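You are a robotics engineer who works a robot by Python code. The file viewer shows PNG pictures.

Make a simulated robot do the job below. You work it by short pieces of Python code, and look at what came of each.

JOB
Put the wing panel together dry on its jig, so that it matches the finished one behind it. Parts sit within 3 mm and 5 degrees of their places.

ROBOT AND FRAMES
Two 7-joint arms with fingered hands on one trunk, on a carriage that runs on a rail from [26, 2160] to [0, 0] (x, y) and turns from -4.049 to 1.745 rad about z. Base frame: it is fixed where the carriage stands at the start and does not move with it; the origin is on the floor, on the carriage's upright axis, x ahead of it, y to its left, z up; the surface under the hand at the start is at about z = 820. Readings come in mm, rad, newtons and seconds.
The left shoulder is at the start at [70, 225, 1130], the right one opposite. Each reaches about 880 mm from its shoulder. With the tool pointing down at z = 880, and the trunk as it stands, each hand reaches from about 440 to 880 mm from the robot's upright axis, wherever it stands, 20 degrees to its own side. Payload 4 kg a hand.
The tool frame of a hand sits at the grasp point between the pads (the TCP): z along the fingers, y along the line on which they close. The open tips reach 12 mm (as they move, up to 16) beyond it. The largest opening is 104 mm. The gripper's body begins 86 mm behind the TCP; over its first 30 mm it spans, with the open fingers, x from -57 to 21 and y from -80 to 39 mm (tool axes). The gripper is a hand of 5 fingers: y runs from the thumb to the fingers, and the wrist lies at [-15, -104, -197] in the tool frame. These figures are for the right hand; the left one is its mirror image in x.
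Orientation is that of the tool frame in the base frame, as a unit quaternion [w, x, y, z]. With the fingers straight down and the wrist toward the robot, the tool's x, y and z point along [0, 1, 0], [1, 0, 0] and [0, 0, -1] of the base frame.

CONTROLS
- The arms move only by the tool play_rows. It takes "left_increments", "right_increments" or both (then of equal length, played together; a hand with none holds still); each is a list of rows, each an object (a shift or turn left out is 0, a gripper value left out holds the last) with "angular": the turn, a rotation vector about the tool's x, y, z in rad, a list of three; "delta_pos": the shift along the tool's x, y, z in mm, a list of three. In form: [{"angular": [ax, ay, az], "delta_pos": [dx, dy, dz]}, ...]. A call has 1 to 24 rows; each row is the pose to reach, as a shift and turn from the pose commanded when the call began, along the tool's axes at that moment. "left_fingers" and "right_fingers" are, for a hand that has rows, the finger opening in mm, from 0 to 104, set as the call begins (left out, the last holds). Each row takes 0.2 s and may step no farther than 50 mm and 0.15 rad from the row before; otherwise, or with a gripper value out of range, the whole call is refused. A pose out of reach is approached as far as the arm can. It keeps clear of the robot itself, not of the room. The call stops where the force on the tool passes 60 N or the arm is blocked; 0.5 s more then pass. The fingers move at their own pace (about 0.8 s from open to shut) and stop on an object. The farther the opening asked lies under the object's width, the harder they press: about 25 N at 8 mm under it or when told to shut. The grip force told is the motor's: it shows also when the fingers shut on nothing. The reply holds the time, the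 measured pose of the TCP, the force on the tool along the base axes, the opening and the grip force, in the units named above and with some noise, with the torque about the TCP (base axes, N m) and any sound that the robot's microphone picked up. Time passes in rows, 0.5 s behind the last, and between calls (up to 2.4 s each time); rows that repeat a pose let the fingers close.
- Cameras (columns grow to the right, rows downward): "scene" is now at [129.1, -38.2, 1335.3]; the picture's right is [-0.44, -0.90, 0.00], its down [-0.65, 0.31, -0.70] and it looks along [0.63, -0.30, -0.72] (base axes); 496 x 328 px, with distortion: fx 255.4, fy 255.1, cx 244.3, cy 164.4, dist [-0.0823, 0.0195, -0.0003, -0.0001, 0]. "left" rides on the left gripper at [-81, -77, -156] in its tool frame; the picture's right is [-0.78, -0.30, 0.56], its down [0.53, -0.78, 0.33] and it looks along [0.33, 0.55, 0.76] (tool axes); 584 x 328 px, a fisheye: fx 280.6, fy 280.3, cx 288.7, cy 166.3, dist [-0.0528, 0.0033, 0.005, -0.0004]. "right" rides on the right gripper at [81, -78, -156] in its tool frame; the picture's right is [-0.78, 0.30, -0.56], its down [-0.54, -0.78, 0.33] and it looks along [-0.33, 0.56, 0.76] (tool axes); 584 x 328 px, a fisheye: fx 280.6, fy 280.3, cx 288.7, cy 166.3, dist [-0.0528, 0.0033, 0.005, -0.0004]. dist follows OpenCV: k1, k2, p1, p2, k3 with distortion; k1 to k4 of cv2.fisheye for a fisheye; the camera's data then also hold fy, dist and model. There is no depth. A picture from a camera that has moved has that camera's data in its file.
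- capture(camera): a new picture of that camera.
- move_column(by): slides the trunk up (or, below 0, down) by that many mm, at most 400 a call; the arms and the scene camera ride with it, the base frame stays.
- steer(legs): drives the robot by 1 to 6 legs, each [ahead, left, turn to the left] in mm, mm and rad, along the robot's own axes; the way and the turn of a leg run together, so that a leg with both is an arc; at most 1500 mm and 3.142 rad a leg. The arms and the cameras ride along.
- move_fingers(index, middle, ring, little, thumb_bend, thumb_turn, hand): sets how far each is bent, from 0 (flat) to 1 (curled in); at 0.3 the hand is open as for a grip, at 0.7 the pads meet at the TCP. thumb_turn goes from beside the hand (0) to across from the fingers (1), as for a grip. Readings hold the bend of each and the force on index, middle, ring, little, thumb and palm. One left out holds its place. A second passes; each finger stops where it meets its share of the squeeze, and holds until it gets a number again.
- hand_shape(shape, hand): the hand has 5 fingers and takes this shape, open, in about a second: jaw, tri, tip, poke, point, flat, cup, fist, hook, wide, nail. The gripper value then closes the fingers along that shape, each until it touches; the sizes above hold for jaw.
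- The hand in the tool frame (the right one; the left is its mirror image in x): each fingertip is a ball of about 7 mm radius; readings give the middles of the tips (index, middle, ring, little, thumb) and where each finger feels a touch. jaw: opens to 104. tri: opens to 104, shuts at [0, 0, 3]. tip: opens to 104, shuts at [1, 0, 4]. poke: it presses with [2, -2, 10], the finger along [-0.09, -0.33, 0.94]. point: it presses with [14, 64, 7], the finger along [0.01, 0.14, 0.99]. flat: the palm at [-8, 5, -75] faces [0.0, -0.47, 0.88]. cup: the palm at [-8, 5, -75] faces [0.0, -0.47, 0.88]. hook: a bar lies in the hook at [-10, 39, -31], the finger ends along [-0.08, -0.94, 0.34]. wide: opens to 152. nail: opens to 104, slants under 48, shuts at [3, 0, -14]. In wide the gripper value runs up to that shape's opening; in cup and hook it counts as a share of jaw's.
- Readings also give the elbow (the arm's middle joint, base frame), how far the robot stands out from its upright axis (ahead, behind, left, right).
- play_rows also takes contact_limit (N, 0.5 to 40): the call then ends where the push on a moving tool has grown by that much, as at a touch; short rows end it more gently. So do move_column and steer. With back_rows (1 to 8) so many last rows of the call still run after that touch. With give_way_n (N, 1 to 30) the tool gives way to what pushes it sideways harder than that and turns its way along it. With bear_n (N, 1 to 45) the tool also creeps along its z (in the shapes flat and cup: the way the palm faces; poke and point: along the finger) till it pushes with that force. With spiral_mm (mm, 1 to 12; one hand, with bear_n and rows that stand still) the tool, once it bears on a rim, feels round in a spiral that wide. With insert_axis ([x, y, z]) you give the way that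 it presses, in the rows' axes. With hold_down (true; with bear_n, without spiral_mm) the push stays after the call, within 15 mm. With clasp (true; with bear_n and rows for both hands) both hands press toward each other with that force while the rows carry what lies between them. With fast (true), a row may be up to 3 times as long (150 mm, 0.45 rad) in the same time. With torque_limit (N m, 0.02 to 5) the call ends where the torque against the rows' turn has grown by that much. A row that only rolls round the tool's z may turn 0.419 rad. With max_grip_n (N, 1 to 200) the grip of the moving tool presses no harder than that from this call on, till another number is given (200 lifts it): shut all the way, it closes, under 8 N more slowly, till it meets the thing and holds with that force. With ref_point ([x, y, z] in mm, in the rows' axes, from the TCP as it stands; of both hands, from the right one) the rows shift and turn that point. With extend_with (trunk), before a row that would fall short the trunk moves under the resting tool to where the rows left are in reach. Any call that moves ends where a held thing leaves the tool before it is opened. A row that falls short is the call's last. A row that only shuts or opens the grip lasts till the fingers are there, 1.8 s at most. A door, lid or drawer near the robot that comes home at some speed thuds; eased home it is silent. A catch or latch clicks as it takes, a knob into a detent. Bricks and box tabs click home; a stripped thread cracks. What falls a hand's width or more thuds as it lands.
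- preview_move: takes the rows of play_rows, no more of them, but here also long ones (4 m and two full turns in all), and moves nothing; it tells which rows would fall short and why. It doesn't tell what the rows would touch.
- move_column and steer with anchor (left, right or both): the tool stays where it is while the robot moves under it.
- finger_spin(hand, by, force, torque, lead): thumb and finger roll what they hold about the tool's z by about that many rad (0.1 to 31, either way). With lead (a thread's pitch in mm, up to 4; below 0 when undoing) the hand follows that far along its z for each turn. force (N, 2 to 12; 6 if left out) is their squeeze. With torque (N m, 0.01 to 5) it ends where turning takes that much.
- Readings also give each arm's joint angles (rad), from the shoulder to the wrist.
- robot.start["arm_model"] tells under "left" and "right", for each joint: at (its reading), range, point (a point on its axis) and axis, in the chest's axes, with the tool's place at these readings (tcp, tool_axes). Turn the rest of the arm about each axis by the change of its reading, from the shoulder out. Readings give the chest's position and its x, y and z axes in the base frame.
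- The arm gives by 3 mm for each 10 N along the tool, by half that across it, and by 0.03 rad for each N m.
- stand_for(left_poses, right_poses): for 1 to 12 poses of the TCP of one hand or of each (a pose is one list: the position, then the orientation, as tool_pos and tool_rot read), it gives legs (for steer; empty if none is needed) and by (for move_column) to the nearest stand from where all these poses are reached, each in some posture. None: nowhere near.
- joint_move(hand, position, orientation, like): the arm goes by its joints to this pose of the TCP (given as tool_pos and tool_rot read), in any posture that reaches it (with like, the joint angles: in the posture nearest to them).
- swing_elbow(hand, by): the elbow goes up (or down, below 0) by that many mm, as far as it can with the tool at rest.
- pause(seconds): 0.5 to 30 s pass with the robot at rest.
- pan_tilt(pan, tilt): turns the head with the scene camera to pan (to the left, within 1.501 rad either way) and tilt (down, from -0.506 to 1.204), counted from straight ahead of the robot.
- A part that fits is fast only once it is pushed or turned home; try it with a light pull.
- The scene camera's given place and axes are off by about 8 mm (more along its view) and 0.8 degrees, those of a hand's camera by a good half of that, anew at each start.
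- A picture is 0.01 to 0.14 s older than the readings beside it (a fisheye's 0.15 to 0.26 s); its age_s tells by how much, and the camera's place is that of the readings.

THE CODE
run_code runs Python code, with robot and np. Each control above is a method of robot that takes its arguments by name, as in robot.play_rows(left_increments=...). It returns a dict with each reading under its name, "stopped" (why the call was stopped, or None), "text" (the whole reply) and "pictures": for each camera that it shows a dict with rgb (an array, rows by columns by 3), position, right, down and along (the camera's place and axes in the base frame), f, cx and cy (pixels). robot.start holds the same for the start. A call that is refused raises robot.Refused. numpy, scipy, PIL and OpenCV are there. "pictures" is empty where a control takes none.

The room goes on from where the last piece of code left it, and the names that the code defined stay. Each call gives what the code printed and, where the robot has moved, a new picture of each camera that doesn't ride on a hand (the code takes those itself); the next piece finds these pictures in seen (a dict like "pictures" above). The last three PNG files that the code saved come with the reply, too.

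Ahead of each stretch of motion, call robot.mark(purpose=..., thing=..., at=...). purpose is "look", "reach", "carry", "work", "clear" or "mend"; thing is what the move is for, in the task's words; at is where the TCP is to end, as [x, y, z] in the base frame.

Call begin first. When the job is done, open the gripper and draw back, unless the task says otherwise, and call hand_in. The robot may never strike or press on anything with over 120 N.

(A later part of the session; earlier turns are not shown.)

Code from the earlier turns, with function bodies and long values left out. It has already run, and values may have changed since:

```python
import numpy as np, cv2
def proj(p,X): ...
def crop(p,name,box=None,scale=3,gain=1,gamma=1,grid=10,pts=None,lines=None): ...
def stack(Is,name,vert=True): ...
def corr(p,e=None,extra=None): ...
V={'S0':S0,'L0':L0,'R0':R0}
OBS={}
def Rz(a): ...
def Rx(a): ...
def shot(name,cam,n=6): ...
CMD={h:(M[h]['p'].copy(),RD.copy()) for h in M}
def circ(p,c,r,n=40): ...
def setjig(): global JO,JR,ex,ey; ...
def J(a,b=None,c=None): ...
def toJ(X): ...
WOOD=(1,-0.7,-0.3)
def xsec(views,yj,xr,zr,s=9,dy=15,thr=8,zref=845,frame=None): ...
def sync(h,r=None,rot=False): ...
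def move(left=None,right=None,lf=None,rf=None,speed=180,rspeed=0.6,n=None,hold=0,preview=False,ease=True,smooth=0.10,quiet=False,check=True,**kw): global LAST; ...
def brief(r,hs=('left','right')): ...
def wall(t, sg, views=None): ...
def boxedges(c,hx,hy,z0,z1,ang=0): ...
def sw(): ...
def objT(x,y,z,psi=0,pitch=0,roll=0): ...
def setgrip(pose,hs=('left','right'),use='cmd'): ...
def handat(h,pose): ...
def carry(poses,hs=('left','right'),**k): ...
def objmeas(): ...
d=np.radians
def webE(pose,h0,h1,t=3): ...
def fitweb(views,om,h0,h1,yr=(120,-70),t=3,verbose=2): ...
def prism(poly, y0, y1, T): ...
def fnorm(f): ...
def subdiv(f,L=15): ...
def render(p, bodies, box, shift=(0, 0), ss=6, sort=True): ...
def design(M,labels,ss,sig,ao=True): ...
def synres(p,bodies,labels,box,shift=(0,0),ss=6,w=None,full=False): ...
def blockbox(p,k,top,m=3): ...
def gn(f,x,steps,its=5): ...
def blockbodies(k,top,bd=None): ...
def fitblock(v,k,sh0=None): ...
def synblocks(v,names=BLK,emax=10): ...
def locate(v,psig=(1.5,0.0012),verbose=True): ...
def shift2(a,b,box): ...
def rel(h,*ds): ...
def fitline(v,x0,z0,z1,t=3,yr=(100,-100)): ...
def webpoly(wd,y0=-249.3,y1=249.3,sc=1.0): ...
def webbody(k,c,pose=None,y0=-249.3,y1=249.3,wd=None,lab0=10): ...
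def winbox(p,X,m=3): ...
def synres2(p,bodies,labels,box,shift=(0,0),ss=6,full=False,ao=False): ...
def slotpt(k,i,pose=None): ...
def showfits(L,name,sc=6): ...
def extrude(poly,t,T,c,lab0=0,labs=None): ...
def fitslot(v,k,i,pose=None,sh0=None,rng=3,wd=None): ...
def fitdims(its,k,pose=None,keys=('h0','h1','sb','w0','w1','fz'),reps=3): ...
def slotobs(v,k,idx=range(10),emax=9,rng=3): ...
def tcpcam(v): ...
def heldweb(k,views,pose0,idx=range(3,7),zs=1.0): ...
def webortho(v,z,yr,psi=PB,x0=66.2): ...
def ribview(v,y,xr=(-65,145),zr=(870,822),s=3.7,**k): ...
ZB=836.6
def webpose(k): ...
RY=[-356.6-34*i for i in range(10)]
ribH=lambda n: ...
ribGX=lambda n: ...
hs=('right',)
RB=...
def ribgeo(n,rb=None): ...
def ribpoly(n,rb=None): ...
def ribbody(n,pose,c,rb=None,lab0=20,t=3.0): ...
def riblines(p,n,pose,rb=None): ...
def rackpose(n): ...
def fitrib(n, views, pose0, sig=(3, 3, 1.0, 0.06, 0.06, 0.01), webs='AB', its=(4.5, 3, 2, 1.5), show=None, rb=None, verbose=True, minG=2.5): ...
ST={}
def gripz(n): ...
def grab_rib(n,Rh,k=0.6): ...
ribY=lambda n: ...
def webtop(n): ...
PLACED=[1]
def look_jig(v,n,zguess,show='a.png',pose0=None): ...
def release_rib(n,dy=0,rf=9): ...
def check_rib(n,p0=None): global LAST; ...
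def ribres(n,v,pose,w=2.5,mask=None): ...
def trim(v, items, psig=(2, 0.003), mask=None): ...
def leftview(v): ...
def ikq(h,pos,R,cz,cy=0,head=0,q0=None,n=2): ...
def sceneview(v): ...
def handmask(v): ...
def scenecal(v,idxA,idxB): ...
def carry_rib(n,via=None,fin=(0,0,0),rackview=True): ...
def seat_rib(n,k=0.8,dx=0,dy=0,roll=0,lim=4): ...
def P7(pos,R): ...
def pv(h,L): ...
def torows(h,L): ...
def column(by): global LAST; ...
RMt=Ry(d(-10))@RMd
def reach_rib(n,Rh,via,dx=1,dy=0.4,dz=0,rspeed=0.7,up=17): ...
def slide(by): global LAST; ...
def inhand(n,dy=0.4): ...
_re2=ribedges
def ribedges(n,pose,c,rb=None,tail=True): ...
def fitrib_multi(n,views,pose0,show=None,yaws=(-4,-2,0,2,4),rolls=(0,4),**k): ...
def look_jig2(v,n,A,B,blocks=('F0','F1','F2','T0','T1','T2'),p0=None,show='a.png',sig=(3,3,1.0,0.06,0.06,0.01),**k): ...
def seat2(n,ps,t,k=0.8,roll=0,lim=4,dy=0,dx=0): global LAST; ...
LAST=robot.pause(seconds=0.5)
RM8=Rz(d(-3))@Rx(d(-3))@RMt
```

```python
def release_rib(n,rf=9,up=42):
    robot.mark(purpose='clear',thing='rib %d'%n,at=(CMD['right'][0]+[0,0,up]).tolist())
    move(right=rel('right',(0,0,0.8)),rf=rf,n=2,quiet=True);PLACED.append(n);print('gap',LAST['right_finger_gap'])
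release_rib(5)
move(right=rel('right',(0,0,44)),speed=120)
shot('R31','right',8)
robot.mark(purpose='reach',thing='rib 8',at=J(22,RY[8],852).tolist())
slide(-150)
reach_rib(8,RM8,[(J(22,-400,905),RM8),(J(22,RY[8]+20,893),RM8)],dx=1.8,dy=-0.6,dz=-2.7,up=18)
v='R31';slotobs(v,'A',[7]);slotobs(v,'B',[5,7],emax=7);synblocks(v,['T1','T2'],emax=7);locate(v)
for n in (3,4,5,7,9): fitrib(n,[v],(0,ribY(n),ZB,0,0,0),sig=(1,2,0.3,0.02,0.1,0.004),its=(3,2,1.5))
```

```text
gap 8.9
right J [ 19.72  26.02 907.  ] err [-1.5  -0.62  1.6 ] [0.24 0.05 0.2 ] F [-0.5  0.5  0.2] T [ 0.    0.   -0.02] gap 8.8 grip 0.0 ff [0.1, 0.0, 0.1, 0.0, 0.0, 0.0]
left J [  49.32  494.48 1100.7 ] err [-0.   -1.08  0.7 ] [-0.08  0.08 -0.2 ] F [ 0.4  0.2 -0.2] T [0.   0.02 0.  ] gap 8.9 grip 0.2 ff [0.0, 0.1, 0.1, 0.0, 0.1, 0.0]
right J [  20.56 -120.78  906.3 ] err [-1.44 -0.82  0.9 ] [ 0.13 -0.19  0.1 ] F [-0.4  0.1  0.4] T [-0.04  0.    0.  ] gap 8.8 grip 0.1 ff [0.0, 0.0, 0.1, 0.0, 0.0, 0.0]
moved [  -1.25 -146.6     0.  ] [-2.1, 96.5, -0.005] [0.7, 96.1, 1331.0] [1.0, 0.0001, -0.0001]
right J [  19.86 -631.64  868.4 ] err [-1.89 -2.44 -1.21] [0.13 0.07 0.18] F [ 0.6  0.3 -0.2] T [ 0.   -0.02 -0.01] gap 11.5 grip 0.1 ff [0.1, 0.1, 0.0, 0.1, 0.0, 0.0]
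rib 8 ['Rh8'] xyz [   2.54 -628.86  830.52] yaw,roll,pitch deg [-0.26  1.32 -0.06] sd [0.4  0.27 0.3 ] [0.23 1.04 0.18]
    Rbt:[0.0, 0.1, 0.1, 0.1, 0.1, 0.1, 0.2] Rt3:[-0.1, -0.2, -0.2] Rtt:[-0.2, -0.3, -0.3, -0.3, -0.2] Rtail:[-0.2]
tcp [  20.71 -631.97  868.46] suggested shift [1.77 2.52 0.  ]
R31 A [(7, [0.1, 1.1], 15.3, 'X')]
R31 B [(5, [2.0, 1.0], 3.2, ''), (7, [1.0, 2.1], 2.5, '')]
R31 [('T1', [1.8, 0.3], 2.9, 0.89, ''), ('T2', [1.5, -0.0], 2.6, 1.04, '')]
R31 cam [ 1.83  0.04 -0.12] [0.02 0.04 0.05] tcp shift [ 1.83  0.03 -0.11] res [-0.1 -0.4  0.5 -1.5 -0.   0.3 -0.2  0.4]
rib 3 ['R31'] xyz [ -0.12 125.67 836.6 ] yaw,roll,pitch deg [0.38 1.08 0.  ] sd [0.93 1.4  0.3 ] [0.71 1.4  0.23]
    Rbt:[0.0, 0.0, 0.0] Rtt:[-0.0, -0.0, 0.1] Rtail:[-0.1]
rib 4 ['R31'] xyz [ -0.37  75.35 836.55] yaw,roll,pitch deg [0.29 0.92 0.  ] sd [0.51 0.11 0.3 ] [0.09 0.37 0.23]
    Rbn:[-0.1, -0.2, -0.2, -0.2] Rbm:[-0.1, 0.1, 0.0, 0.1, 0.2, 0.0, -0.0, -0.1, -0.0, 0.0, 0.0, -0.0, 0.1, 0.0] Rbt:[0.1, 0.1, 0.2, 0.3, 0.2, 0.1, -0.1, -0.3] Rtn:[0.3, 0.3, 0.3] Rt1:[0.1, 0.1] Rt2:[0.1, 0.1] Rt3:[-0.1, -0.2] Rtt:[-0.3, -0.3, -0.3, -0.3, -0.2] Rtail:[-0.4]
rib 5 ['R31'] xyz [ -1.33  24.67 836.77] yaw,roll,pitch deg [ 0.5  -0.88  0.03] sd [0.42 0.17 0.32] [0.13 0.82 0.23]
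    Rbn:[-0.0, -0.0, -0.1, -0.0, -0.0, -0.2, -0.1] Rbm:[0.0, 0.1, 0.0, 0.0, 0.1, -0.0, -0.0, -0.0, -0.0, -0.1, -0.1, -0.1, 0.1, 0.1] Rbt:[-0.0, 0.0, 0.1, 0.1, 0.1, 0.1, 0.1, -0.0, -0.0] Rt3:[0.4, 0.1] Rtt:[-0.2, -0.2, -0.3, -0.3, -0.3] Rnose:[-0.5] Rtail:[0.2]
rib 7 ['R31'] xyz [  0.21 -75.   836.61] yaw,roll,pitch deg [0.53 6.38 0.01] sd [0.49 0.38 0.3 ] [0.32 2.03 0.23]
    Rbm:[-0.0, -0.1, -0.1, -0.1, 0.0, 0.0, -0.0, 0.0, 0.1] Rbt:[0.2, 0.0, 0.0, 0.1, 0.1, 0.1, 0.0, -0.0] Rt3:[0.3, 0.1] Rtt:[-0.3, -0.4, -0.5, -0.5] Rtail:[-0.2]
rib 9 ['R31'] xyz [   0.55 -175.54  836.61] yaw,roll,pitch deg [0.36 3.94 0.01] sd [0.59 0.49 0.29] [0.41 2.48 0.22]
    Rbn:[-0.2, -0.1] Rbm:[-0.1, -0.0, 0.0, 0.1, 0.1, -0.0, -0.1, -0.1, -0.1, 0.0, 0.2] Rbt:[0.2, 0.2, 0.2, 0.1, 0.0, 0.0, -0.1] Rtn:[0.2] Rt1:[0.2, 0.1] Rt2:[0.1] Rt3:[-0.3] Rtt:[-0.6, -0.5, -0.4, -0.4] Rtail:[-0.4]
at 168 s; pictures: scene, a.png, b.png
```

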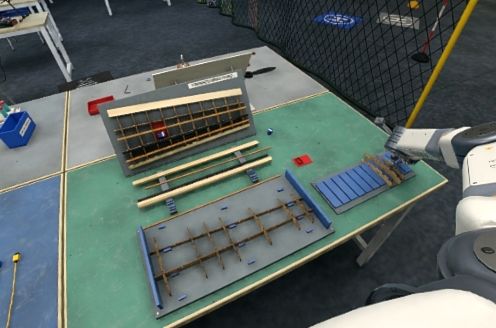

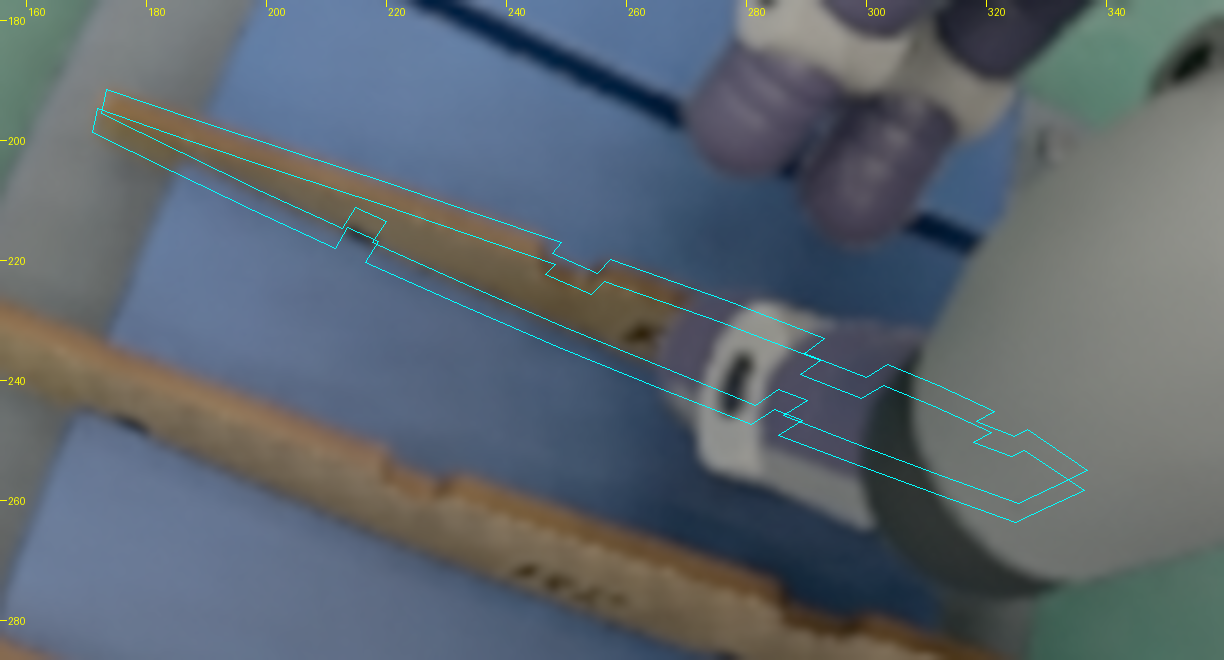

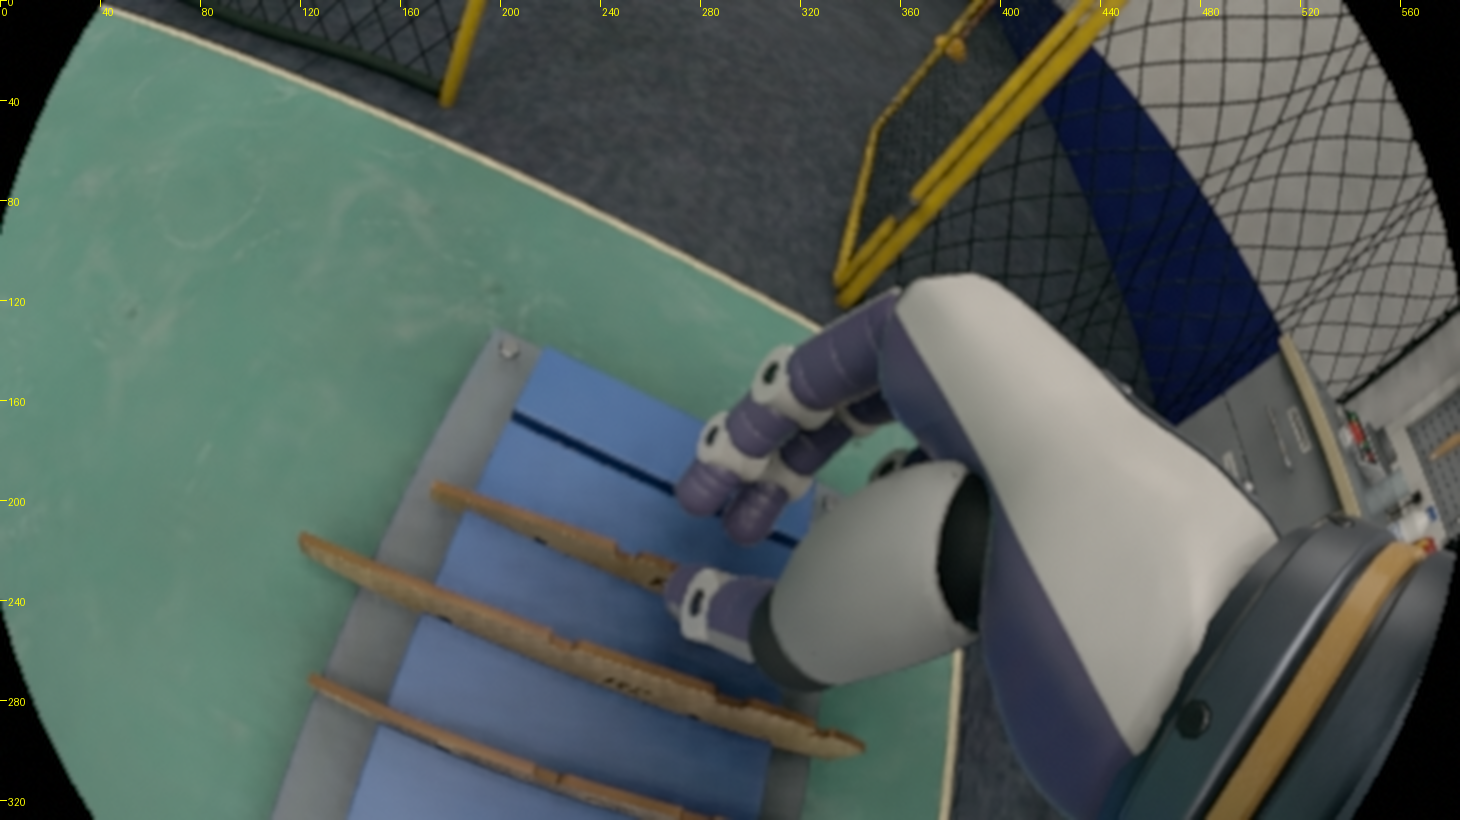

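```python
def ribedges(n,pose,c,rb=None,tail=True):
    E=_re2(n,pose,c,rb,tail);O,Ro=objT(*pose);g=ribgeo(n,rb);cl=Ro.T@(c-O);s=1.5*np.sign(cl[1]);sg=1 if s<0 else -1;P=lambda x,y,z:O+Ro@np.array([x,y,z])
    if ST.get('notch'):
        b=RB['bw']/2
        for sx in (-1,1):
            x=g['xw']+sx*b;yy=s if (cl[0]-x)*sx>0 else -s
            E.append(dict(a=P(x,yy,0.5),b=P(x,yy,4.0),col=WOOD,sign=sx*sg,step=9,tag='n%d'%sx))
    return E
def grab_rib(n,Rh,k=0.8):
    tgt=ST['tgt']+k*ST['off']
    move(right=[(J(tgt+[0,0,12]),Rh),(J(tgt),Rh)],speed=25,contact_limit=3,ease=False,smooth=0)
    if LAST['stopped']: return False
    move(right=[CMD['right']],rf=0,max_grip_n=10,n=3)
    shot('Rg%d'%n,'right');return True
if grab_rib(8,RM8,k=0.9):
    x0,y0=inhand(8,-0.6)
    carry([(x0,y0,868),(x0,y0+25,884),(0,-235,884),(0,-150,878),(0,-125,webtop(8)+5)],hs,speed=220,hold=2)
    print(LAST['right_joint angles'],LAST['right_fingertips'])
    v='Rj8';shot(v,'right',12);slotobs(v,'A',[5]);slotobs(v,'B',[5],emax=7);synblocks(v,['T1','T2','F2'],emax=7);locate(v);t=toJ(tcpcam(v)[0]);print(t,toJ(CMD['right'][0]))
    ST['notch']=True
    ps=fitrib_multi(8,[v],(t[0]-ST['hx'],t[1]+0.6,t[2]-ST['hz'],0,0,0),sig=(3,3,1.0,0.06,0.06,0.01),show='a.png',rolls=(-4,0,4))
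    ST['notch']=False
    crop(V[v],'b.png',None,2.5,gamma=0.8,grid=40)
```

```text
right J [  21.63 -629.42  851.5 ] err [-1.71 -2.48 -0.11] [0.13 0.07 0.18] F [-0.4  0.1 -0.2] T [-0.02  0.03  0.  ] gap 11.5 grip 0.0 ff [0.0, 0.0, 0.0, 0.0, 0.0, 0.1]
right J [  23.62 -629.09  851.1 ] err [ 0.29 -2.15 -0.51] [0.13 0.07 0.18] F [0.  0.5 0.6] T [ 0.   -0.01 -0.02] gap 0.1 grip 10.2 ff [4.0, 5.5, 0.0, 0.0, 10.0, 0.0]
rib 8 ['Rg8'] xyz [   3.73 -625.68  830.62] yaw,roll,pitch deg [-1.52  9.02 -0.05] sd [0.41 0.81 1.47] [0.35 1.62 0.18]
    Rbt:[-0.2, 0.0, 0.0, 0.2, 0.4, 0.3] Rt3:[-0.1, -0.2, -0.1] Rtt:[-0.1, -0.3, -0.3, -0.4, -0.2] Rtail:[-0.2]
in hand 19.229368509022446 20.655669331567083 tcp [  22.96 -627.94  850.76] cmd [  23.34 -626.94  851.61]
right J [  17.77 -128.92  882.4 ] err [-1.46 -3.32  2.14] [0.03 0.07 0.05] F [-0.1  0.1 -0.3] T [-0.01 -0.02 -0.01] gap 0.1 grip 10.1 ff [4.9, 5.1, 0.0, 0.0, 9.8, 0.1]
[1.058, 0.728, -1.768, 1.806, 0.691, -1.873, 2.934] [[6.9, 7.5, 3.8], [-8.2, 7.3, 3.8], [-24.8, -4.0, -64.2], [-35.6, -4.6, -69.8], [-0.2, -5.8, 2.5]]
Rj8 A []
Rj8 B []
Rj8 [('T2', [0.5, 0.8], 3.5, 1.0, ''), ('F2', [5.2, -0.5], 5.9, 0.02, 'X')]
Rj8 cam [ 0.72 -0.23  0.36] [-0.   -0.01  0.  ] tcp shift [ 0.75 -0.25  0.36] res [-0. -0.]
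[  18.26 -127.77  882.88] [  19.23 -125.6   880.26]
start [  -0.97 -127.27  862.22] [-4. -4.  0.]
rib 8 ['Rj8'] xyz [   0.41 -127.49  862.39] yaw,roll,pitch deg [-3.56  2.29 -0.06] sd [0.4  0.56 0.99] [0.37 0.91 0.57]
    Rbm:[-0.0, 0.0, -0.0, -0.1, -0.1, -0.0, 0.0] Rbt:[0.2, 0.1, 0.0, 0.1, 0.1, 0.0, -0.1] Rt3:[0.3, 0.0] Rtt:[-0.3, -0.3, -0.3, -0.3] Rtail:[-0.1]
at 174 s; pictures: scene, a.png, b.png
```

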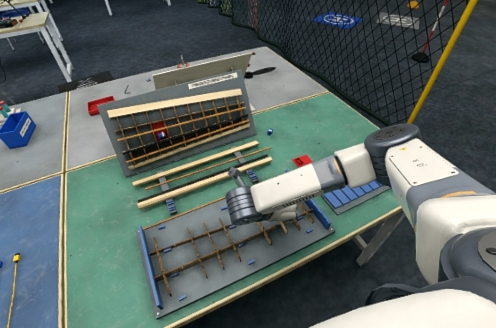

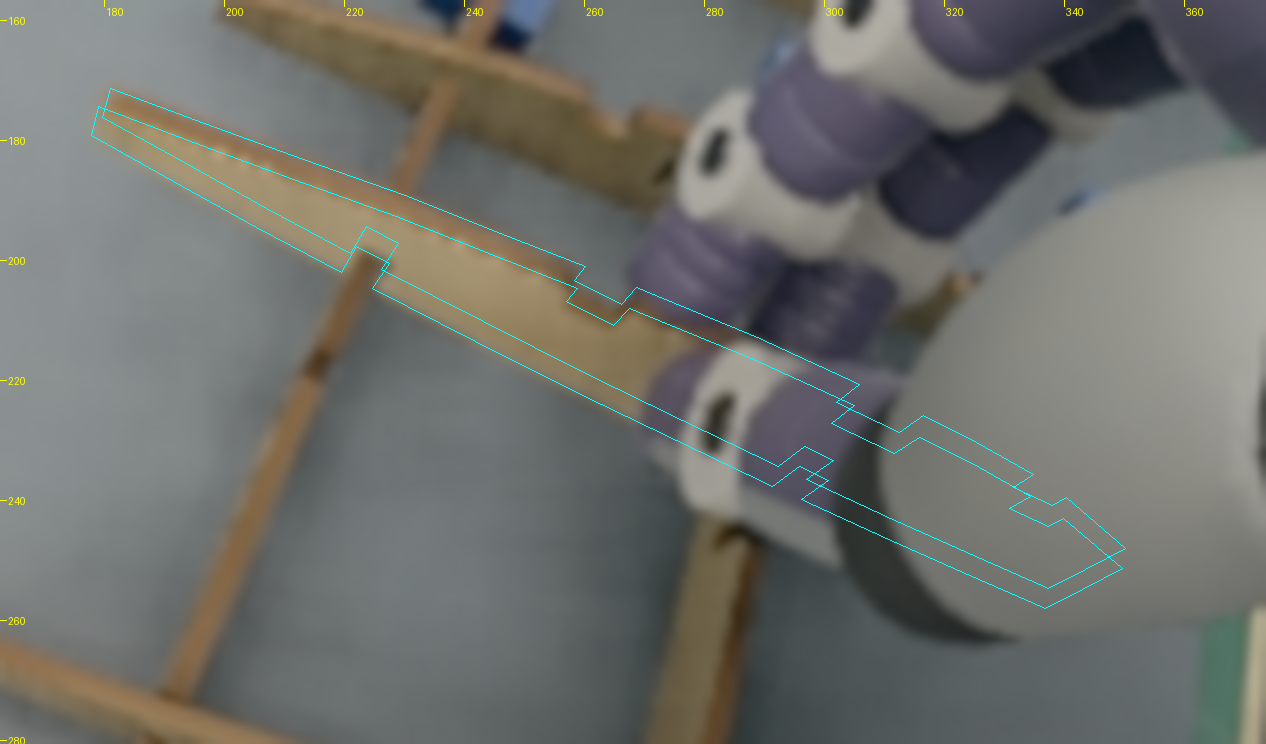

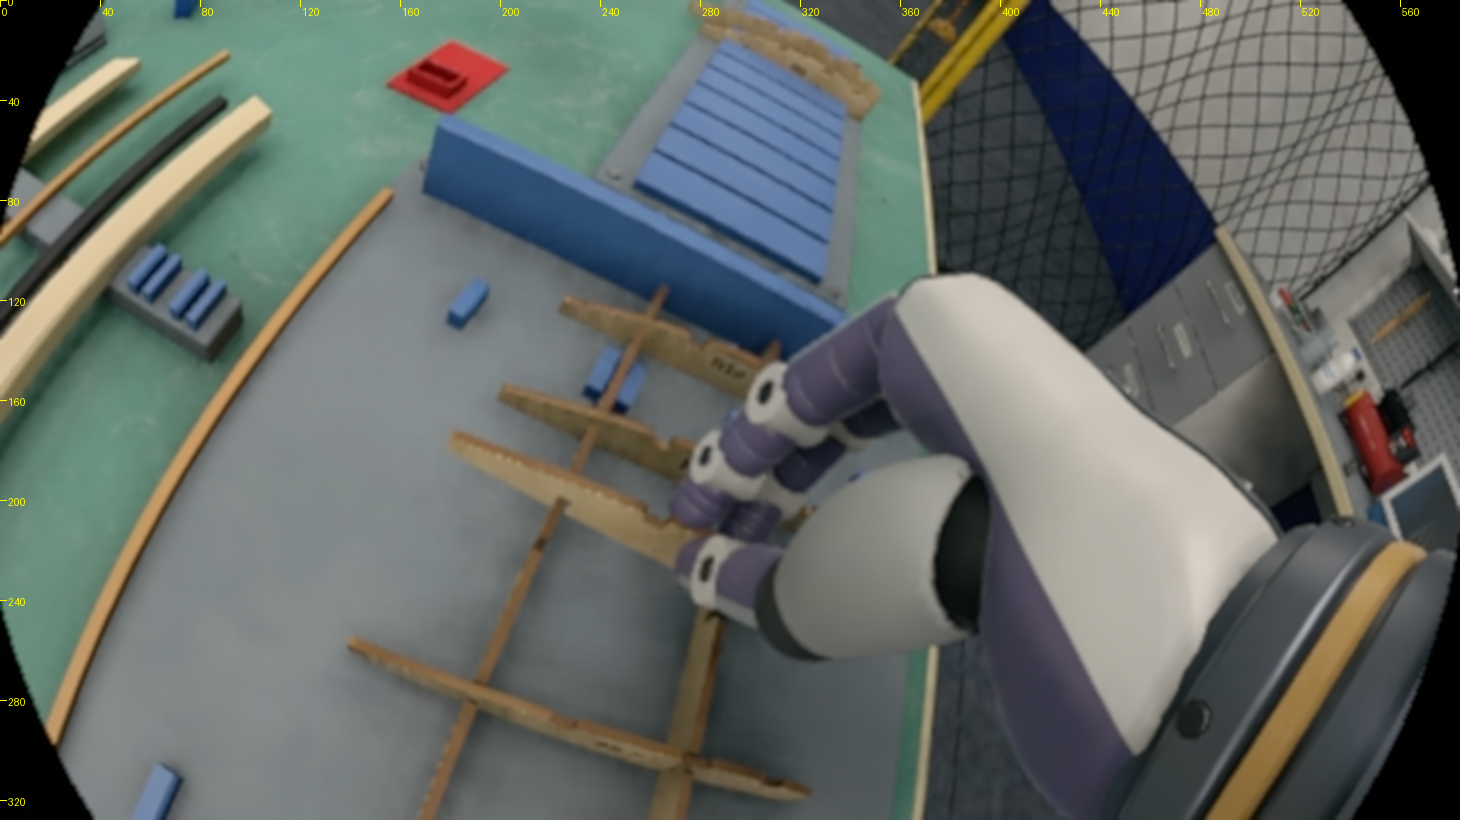

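```python
v='Rj8';slotobs(v,'B',[7],emax=9);synblocks(v,['T1','T2','B2'],emax=9);locate(v);t=toJ(tcpcam(v)[0]);print(t)
fitrib(7,[v],(0,-75,ZB,0,0,0),sig=(1,2,0.3,0.02,0.1,0.004),its=(3,2,1.5),show='c.png')
fitrib(9,[v],(0,-175,ZB,0,0,0),sig=(1,2,0.3,0.02,0.1,0.004),its=(3,2,1.5))
ST['notch']=True
ps=fitrib(8,[v],(t[0]-ST['hx'],ps[1],t[2]-ST['hz'],*ps[3:]),sig=(3,3,1.0,0.06,0.06,0.01),its=(2.5,2,1.5),webs='')
ST['notch']=False
p=corr(V[v]);L=riblines(p,8,ps)+[proj(p,subdiv(f)) for k in 'AB' for f,l in webbody(k,p['position'],None,-160,-90)[-2:]]
stack([crop(p,None,(195,180,245,230),14,gamma=0.8,lines=L),crop(p,None,(195,180,245,230),14,gamma=0.8)],'b.png',False)
stack([crop(p,None,(260,220,310,270),14,gamma=0.7,lines=L),crop(p,None,(260,220,310,270),14,gamma=0.7)],'a.png',False)
```

```text
Rj8 B [(7, [-1.2, 3.0], 5.1, '')]
Rj8 [('T2', [-0.0, 0.0], 3.5, 0.99, ''), ('B2', [-0.5, 0.1], 13.4, 0.67, 'X')]
Rj8 cam [ 0.8  -3.75 -2.64] [0.03 0.02 0.1 ] tcp shift [ 0.91 -3.76 -2.67] res [ 0.8 -0.4 -0.7  0.3]
[  18.43 -131.29  879.85]
rib 7 ['Rj8'] xyz [  0.51 -77.46 836.34] yaw,roll,pitch deg [ 0.67  0.38 -0.02] sd [0.69 0.09 0.36] [0.08 0.37 0.23]
    Rbn:[-0.0, -0.1, -0.1, -0.2, -0.0, -0.0] Rbm:[0.1, 0.2, -0.0, 0.1, 0.2, 0.0, 0.1, 0.2, 0.2, 0.2, 0.2, 0.2] Rbt:[0.1, 0.1, 0.2, -0.2, -1.2, -0.9] Rtn:[0.5, 0.4, 0.3] Rt1:[0.2, 0.0] Rt2:[-0.1, -0.2] Rt3:[-0.1, -0.2] Rtt:[-0.0, 0.0, 0.1, 0.2] Rnose:[0.6, 0.7] Rtail:[-1.4]
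rib 9 ['Rj8'] xyz [   0.18 -176.09  836.62] yaw,roll,pitch deg [0.74 3.05 0.02] sd [0.39 0.32 0.3 ] [0.28 1.26 0.23]
    Rbm:[-0.1, 0.0, -0.1, 0.0, -0.1, -0.1] Rbt:[0.1, 0.1, 0.1, -0.0, 0.0, 0.1, -0.0] Rt3:[0.3, -0.1] Rtt:[-0.1, -0.1, -0.2, -0.1] Rtail:[-0.0]
rib 8 ['Rj8'] xyz [  -0.8  -127.49  859.19] yaw,roll,pitch deg [-3.56  2.29 -0.06] sd [3. 3. 1.] [3.44 3.44 0.57]
at 174 s; pictures: c.png, b.png, a.png
```

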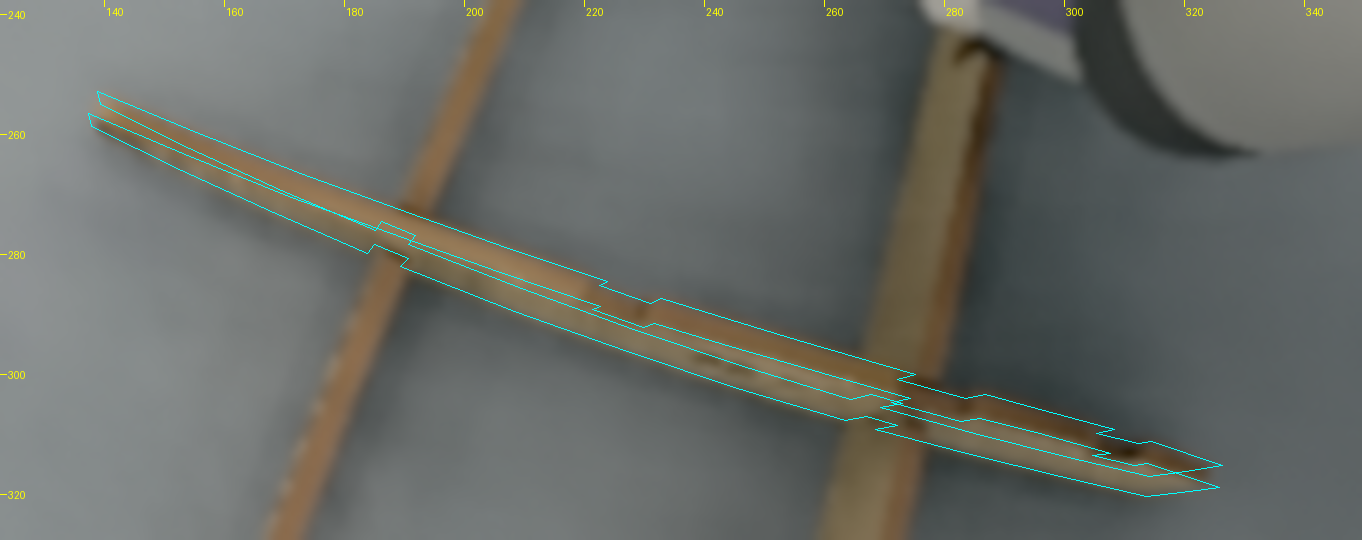

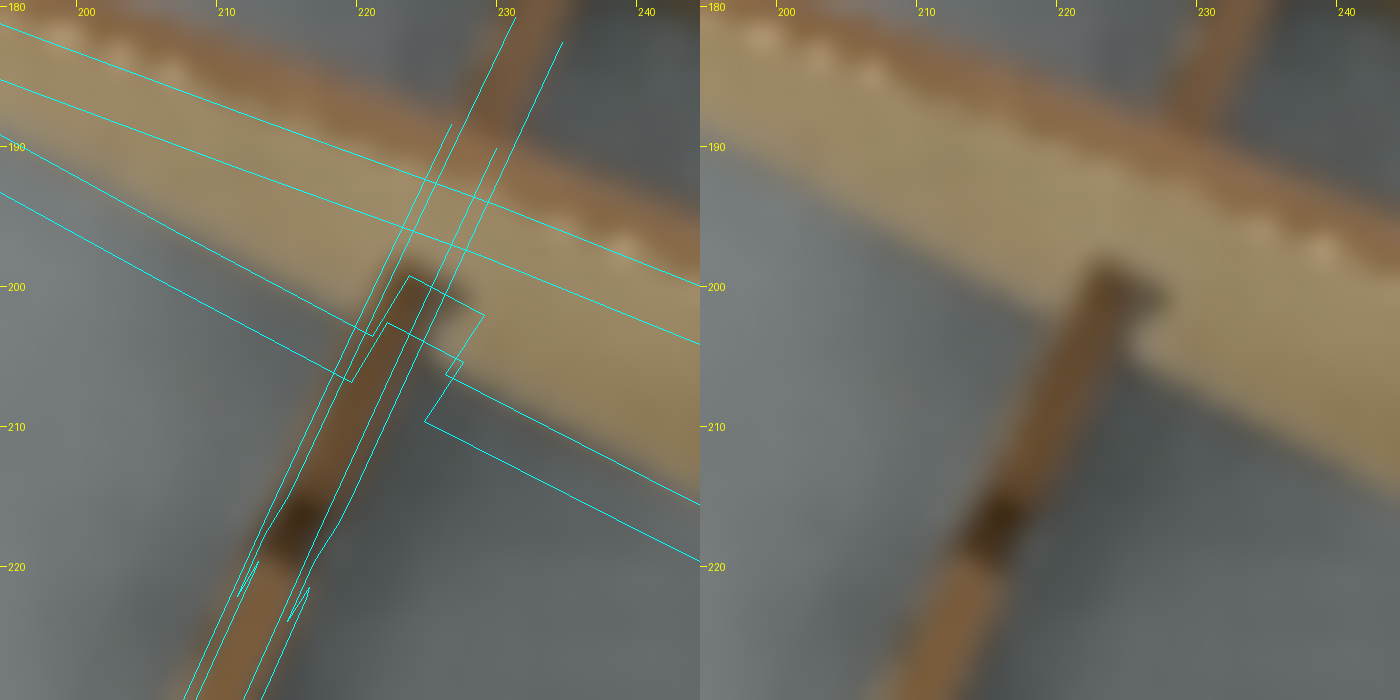

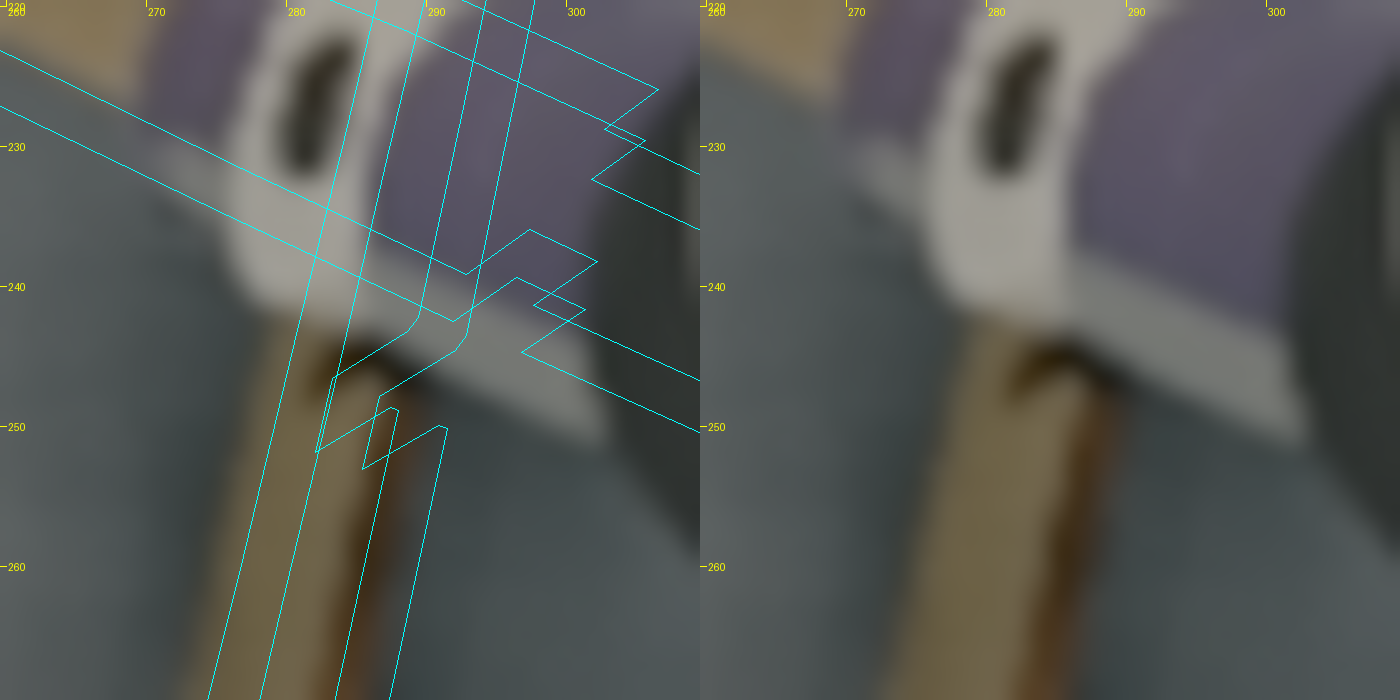

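```python
OBS.pop((v,'B_7'));V[v]['extra']=None;synblocks(v,['T2'],emax=9);locate(v);t=toJ(tcpcam(v)[0]);print(t)
fitrib(7,[v],(0,-75,ZB,0,0,0),sig=(1,2,0.3,0.02,0.1,0.004),its=(3,2,1.5))
ST['notch']=True
ps=fitrib(8,[v],(0.4,-127.5,862.2,d(-3.5),d(2.3),0),sig=(3,3,1.0,0.06,0.06,0.01),its=(2.5,2,1.5),webs='')
ST['notch']=False
p=corr(V[v]);L=riblines(p,8,ps)+[proj(p,subdiv(f)) for k in 'AB' for f,l in webbody(k,p['position'],None,-160,-90)[-2:]]
stack([crop(p,None,(195,180,245,230),14,gamma=0.8,lines=L),crop(p,None,(260,220,310,270),14,gamma=0.7,lines=L)],'b.png',False)
```

```text
Rj8 [('T2', [0.5, 0.8], 3.5, 1.0, '')]
Rj8 cam [ 0.72 -0.23  0.36] [-0.   -0.01  0.  ] tcp shift [ 0.75 -0.25  0.36] res [-0. -0.]
[  18.26 -127.77  882.88]
rib 7 ['Rj8'] xyz [ -0.05 -74.43 836.48] yaw,roll,pitch deg [ 0.55  0.79 -0.  ] sd [0.4  0.08 0.31] [0.08 0.37 0.23]
    Rbn:[-0.0, -0.2, -0.2, -0.2, -0.1, -0.1] Rbm:[0.1, 0.1, -0.0, 0.1, 0.2, -0.0, 0.1, 0.1, 0.2, 0.2, 0.2, 0.2] Rbt:[0.1, 0.1, 0.2, -0.1, -1.3, -0.9] Rtn:[0.3, 0.2, 0.1] Rt1:[0.1, 0.0] Rt2:[-0.0, -0.1] Rt3:[-0.0, -0.2] Rtt:[-0.0, 0.0, 0.1, 0.2] Rnose:[0.1, 0.2] Rtail:[-0.5]
rib 8 ['Rj8'] xyz [  -0.32 -127.01  863.17] yaw,roll,pitch deg [-3.36  2.6  -0.4 ] sd [0.25 0.63 1.16] [0.41 0.82 0.63]
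    Rbm:[-0.0, -0.0, -0.1, -0.1, -0.0, 0.0] Rbt:[0.1, 0.1, 0.0, 0.1, 0.1, 0.0, -0.1] Rt3:[0.4, 0.1, 0.1] Rtt:[-0.0, -0.3, -0.3, -0.3, -0.3] Rtail:[0.7] Rn-1:[-0.3]
at 174 s; pictures: b.png
```

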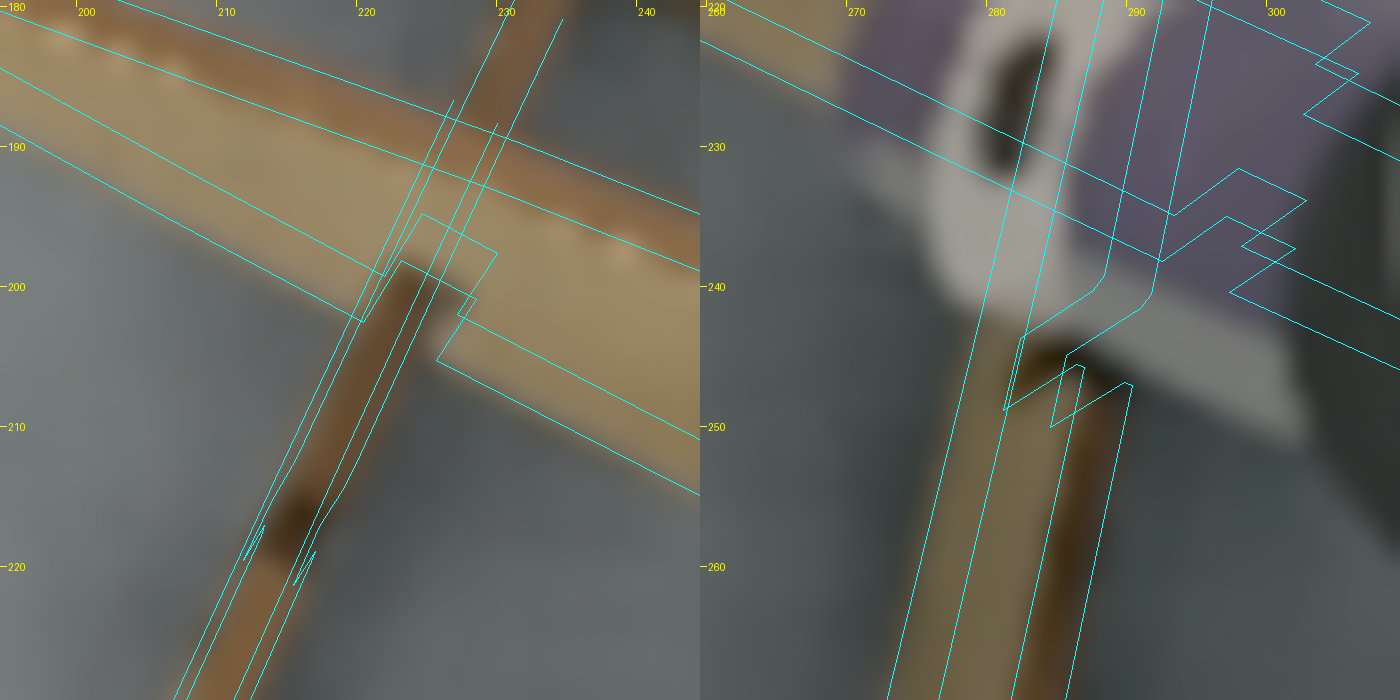

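```python
dd=np.array([-1.0,-2.3,1.5]);CMD['right']=(CMD['right'][0]+JR@dd,CMD['right'][1])
setgrip((0.0,-127.3,861.8,d(-3.45),d(2.4),0),hs)
carry([(0,-124.6,webtop(8)+1.5,d(0.5),0,0)],hs,speed=25,rspeed=0.15,hold=2)
v='Rj8b';shot(v,'right',12);synblocks(v,['T1','T2'],emax=9);locate(v);t=toJ(tcpcam(v)[0]);print(t,toJ(CMD['right'][0]))
r7=fitrib(7,[v],(0,-75,ZB,0,0,0),sig=(1,2,0.3,0.02,0.1,0.004),its=(3,2,1.5))
ST['notch']=True
ps=fitrib(8,[v],(0,-124.6,t[2]-ST['hz'],d(0.5),0,0),sig=(3,3,1.0,0.06,0.06,0.01),its=(3,2,1.5),webs='')
ST['notch']=False
p=corr(V[v]);L=riblines(p,8,ps)+[proj(p,subdiv(f)) for k in 'AB' for f,l in webbody(k,p['position'],None,-160,-90)[-2:]]
stack([crop(p,None,(195,180,245,230),14,gamma=0.8,lines=L),crop(p,None,(260,220,310,270),14,gamma=0.7,lines=L)],'b.png',False)
```

```text
right J [  18.22 -125.11  875.7 ] err [ 0.   -2.01 -0.32] [0.23 0.16 0.05] F [0.7 0.  0.6] T [ 0.01  0.02 -0.01] gap 0.1 grip 10.0 ff [4.7, 5.0, 0.0, 0.0, 9.8, 0.0]
Rj8b [('T1', [0.2, 1.9], 4.2, 0.87, ''), ('T2', [0.1, 1.6], 3.4, 0.97, '')]
Rj8b cam [ 0.57 -1.03  0.47] [-0.03 -0.    0.06] tcp shift [ 0.69 -1.16  0.53] res [ 0.1  0.  -0.1 -0.1]
[  18.08 -124.76  875.93] [  18.22 -123.11  876.02]
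rib 7 ['Rj8b'] xyz [ -0.25 -74.51 836.5 ] yaw,roll,pitch deg [0.57 0.96 0.  ] sd [0.34 0.09 0.29] [0.09 0.37 0.23]
    Rbn:[-0.0, -0.1, -0.1, -0.0, -0.0, -0.0, -0.0] Rbm:[-0.1, -0.0, -0.1, 0.0, 0.0, -0.1, -0.0, -0.0, 0.0, 0.1, 0.1, 0.1] Rbt:[0.2, 0.1, 0.1, 0.1, 0.2, 0.1, -0.2] Rtn:[0.5, 0.3, 0.2] Rt1:[0.4, 0.1] Rt2:[-0.0, -0.1] Rt3:[-0.2, -0.3] Rtt:[-0.3, -0.2, -0.2, -0.2] Rnose:[0.0, 0.1] Rtail:[-0.5]
rib 8 ['Rj8b'] xyz [  -0.11 -125.83  855.4 ] yaw,roll,pitch deg [ 0.46  0.08 -0.05] sd [0.41 0.6  0.98] [0.38 0.76 0.57]
    Rbm:[0.1, -0.1, -0.1, -0.1, -0.0, -0.0] Rbt:[0.1, 0.1, 0.0, 0.1, 0.1, 0.0, -0.1] Rt3:[0.3, 0.1, 0.1] Rtt:[-0.1, -0.2, -0.2, -0.2, -0.2] Rtail:[-0.1]
at 176 s; pictures: scene, b.png
```

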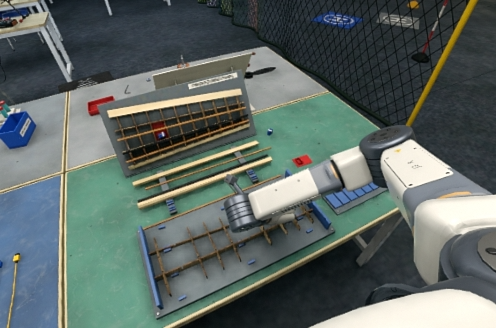

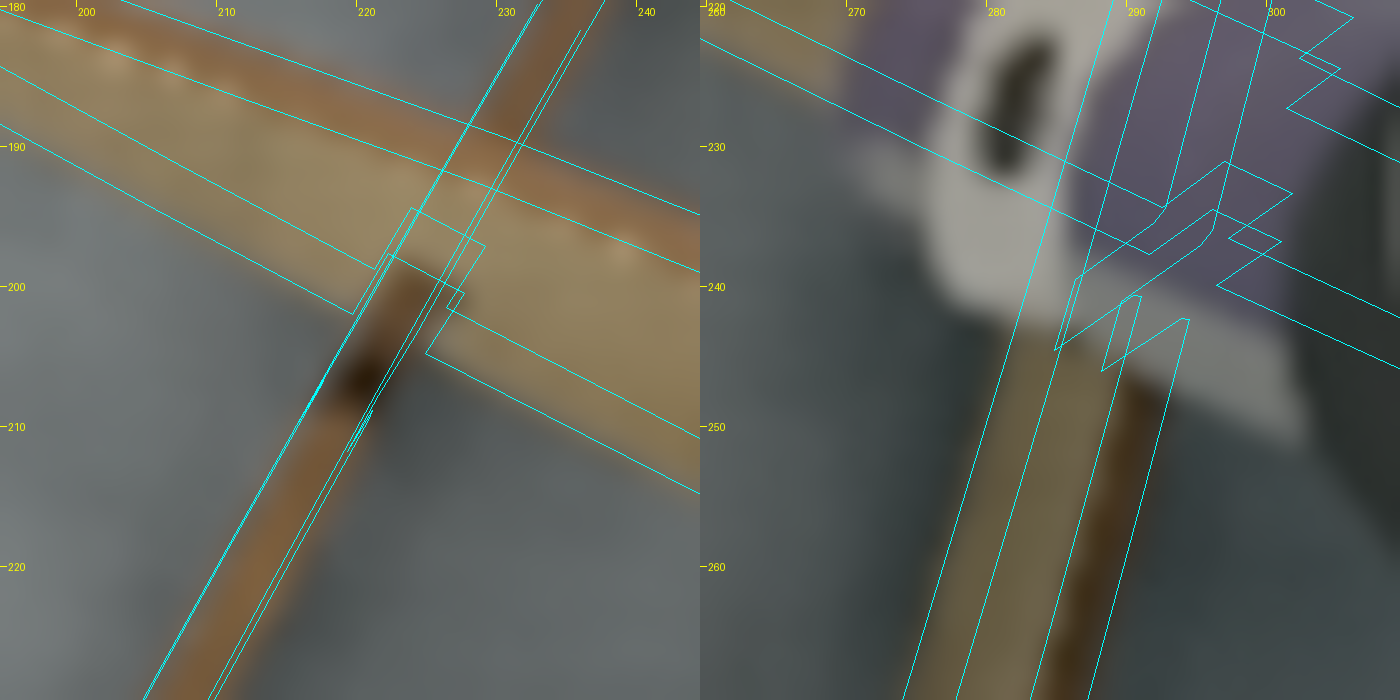

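```python
move(right=rel('right',(0.2,1.1,-0.5),(0.2,1.1,-(855.4-ZB+2))),speed=18,contact_limit=4,ease=False,smooth=0.02)
LAST=robot.pause(seconds=0.5);brief(LAST,hs)
v='Rs8';shot(v,'right',12);synblocks(v,['T1','T2'],emax=9);locate(v);t=toJ(tcpcam(v)[0]);print(t,toJ(CMD['right'][0]))
ps=fitrib(8,[v],(0,-124.6,t[2]-ST['hz'],d(0.5),0,0),sig=(1,1,1.0,0.02,0.06,0.03),its=(3,2,1.5),show='a.png')
```

```text
STOPPED: stopped in row 6 (right hand): the force on the tool changed by as much as was asked; the commanded pose now lies on the row's line, as far along as the tool got
right J [  17.77 -121.22  860.8 ] err [-0.65  0.79  0.  ] [0.23 0.16 0.05] F [ 0.6 -0.2  0.8] T [ 0.04 -0.02  0.03] gap 0.1 grip 9.8 ff [4.8, 5.7, 0.0, 0.0, 9.9, 0.1]
right J [  17.67 -121.22  860.8 ] err [-0.75  0.79  0.  ] [0.23 0.16 0.05] F [0.8 0.4 1.2] T [0.01 0.   0.03] gap 0.1 grip 9.9 ff [4.9, 5.4, 0.0, 0.0, 10.3, 0.0]
Rs8 [('T1', [-1.1, 0.7], 4.4, 0.86, ''), ('T2', [-0.9, 0.3], 3.0, 1.0, '')]
Rs8 cam [-0.49 -0.87  0.04] [-0.01  0.    0.  ] tcp shift [-0.49 -0.89  0.06] res [ 0. -0. -0. -0.]
[  17.67 -121.99  859.97] [  18.42 -122.01  860.8 ]
rib 8 ['Rs8'] xyz [   0.37 -123.8   839.04] yaw,roll,pitch deg [ 0.28  0.52 -1.16] sd [0.42 0.55 0.91] [0.8  0.91 1.33]
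    Rbm:[-0.1, 0.0, 0.0, 0.0, 0.1, -0.1, 0.0] Rbt:[0.0, 0.0, -0.0, -0.0, 0.1, 0.1, -0.0] Rt3:[0.4, 0.1] Rtt:[-0.1, -0.3, -0.3, -0.3] Rtail:[-0.0]
at 178 s; pictures: scene, a.png
```

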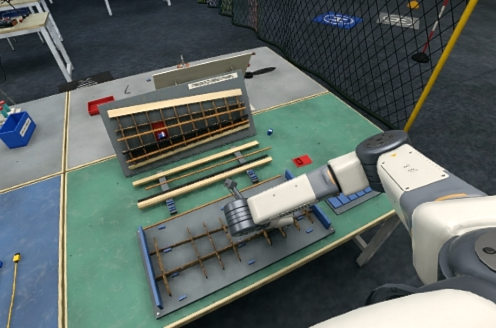

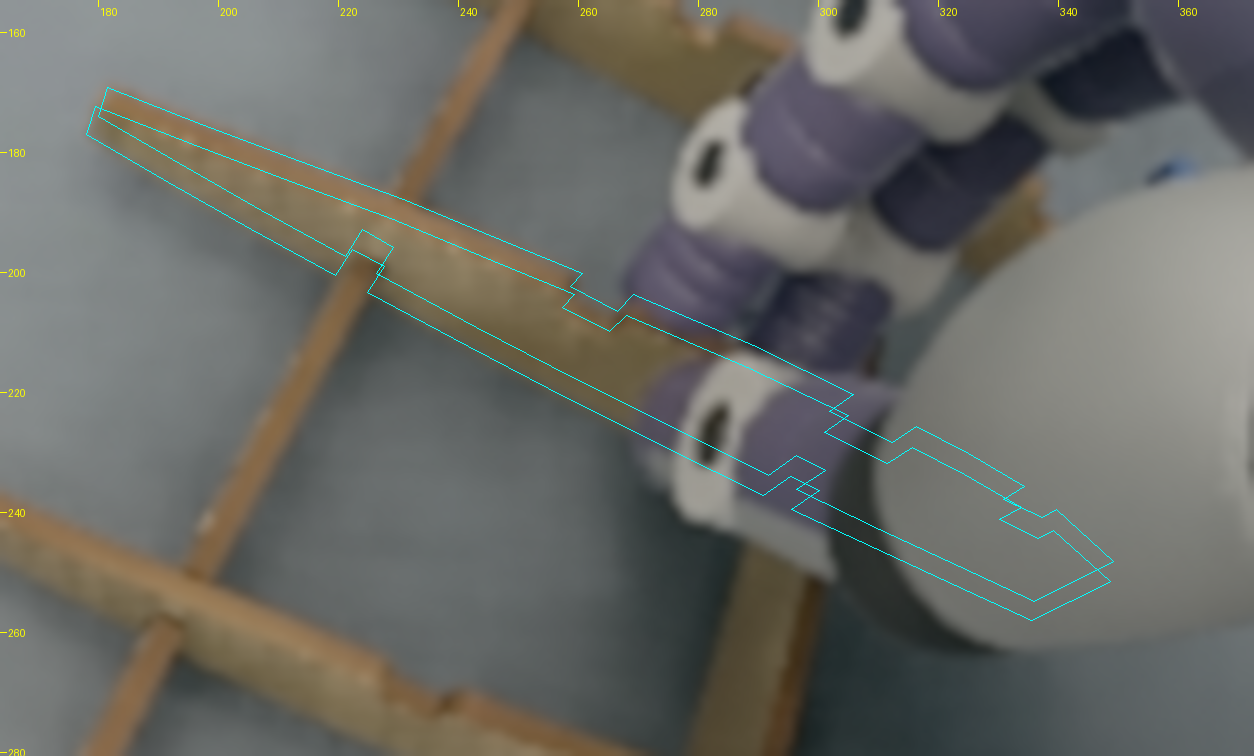

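```python
move(right=rel('right',(0,-0.6,1.0),(0,-1.7,0.8),(0,-1.7,-6.0)),speed=8,contact_limit=4,ease=False,smooth=0.02)
LAST=robot.pause(seconds=0.5);brief(LAST,hs)
v='Rs8b';shot(v,'right',12);synblocks(v,['T1','T2'],emax=9);locate(v);t=toJ(tcpcam(v)[0]);print(t,toJ(CMD['right'][0]))
ps=fitrib(8,[v],(0,-124.6,t[2]-ST['hz'],d(0.5),0,0),sig=(1,1,1.0,0.02,0.06,0.03),its=(3,2,1.5),show='a.png')
```

```text
STOPPED: stopped in row 6 (right hand): the force on the tool changed by as much as was asked; the commanded pose now lies on the row's line, as far along as the tool got
right J [  18.18 -122.31  856.5 ] err [-0.24  1.39  0.  ] [0.23 0.16 0.05] F [0.  0.7 0.8] T [-0.02  0.02  0.05] gap 0.1 grip 10.2 ff [4.8, 5.9, 0.0, 0.1, 10.4, 0.0]
right J [  18.18 -122.31  856.5 ] err [-0.24  1.39  0.  ] [0.23 0.16 0.05] F [ 0.6 -0.8  2.8] T [-0.02  0.   -0.02] gap 0.1 grip 10.0 ff [4.8, 5.8, 0.1, 0.0, 10.4, 0.1]
Rs8b [('T2', [0.2, -0.1], 3.1, 0.96, '')]
Rs8b cam [ 0.14  0.11 -0.08] [ 0. -0.  0.] tcp shift [ 0.14  0.11 -0.08] res [-0.  0.]
[  18.71 -121.78  856.73] [  18.42 -123.71  856.5 ]
rib 8 ['Rs8b'] xyz [  -0.31 -124.56  836.04] yaw,roll,pitch deg [ 0.49 -0.42 -0.23] sd [0.42 0.52 0.86] [0.74 0.88 1.25]
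    Rbm:[-0.1, -0.0, 0.0, 0.0, -0.1, 0.0] Rbt:[-0.1, -0.0, -0.1, 0.1, 0.1, 0.1, 0.0] Rt3:[0.3, 0.1] Rtt:[-0.1, -0.2, -0.2, -0.2] Rtail:[-0.1]
at 181 s; pictures: scene, a.png
```

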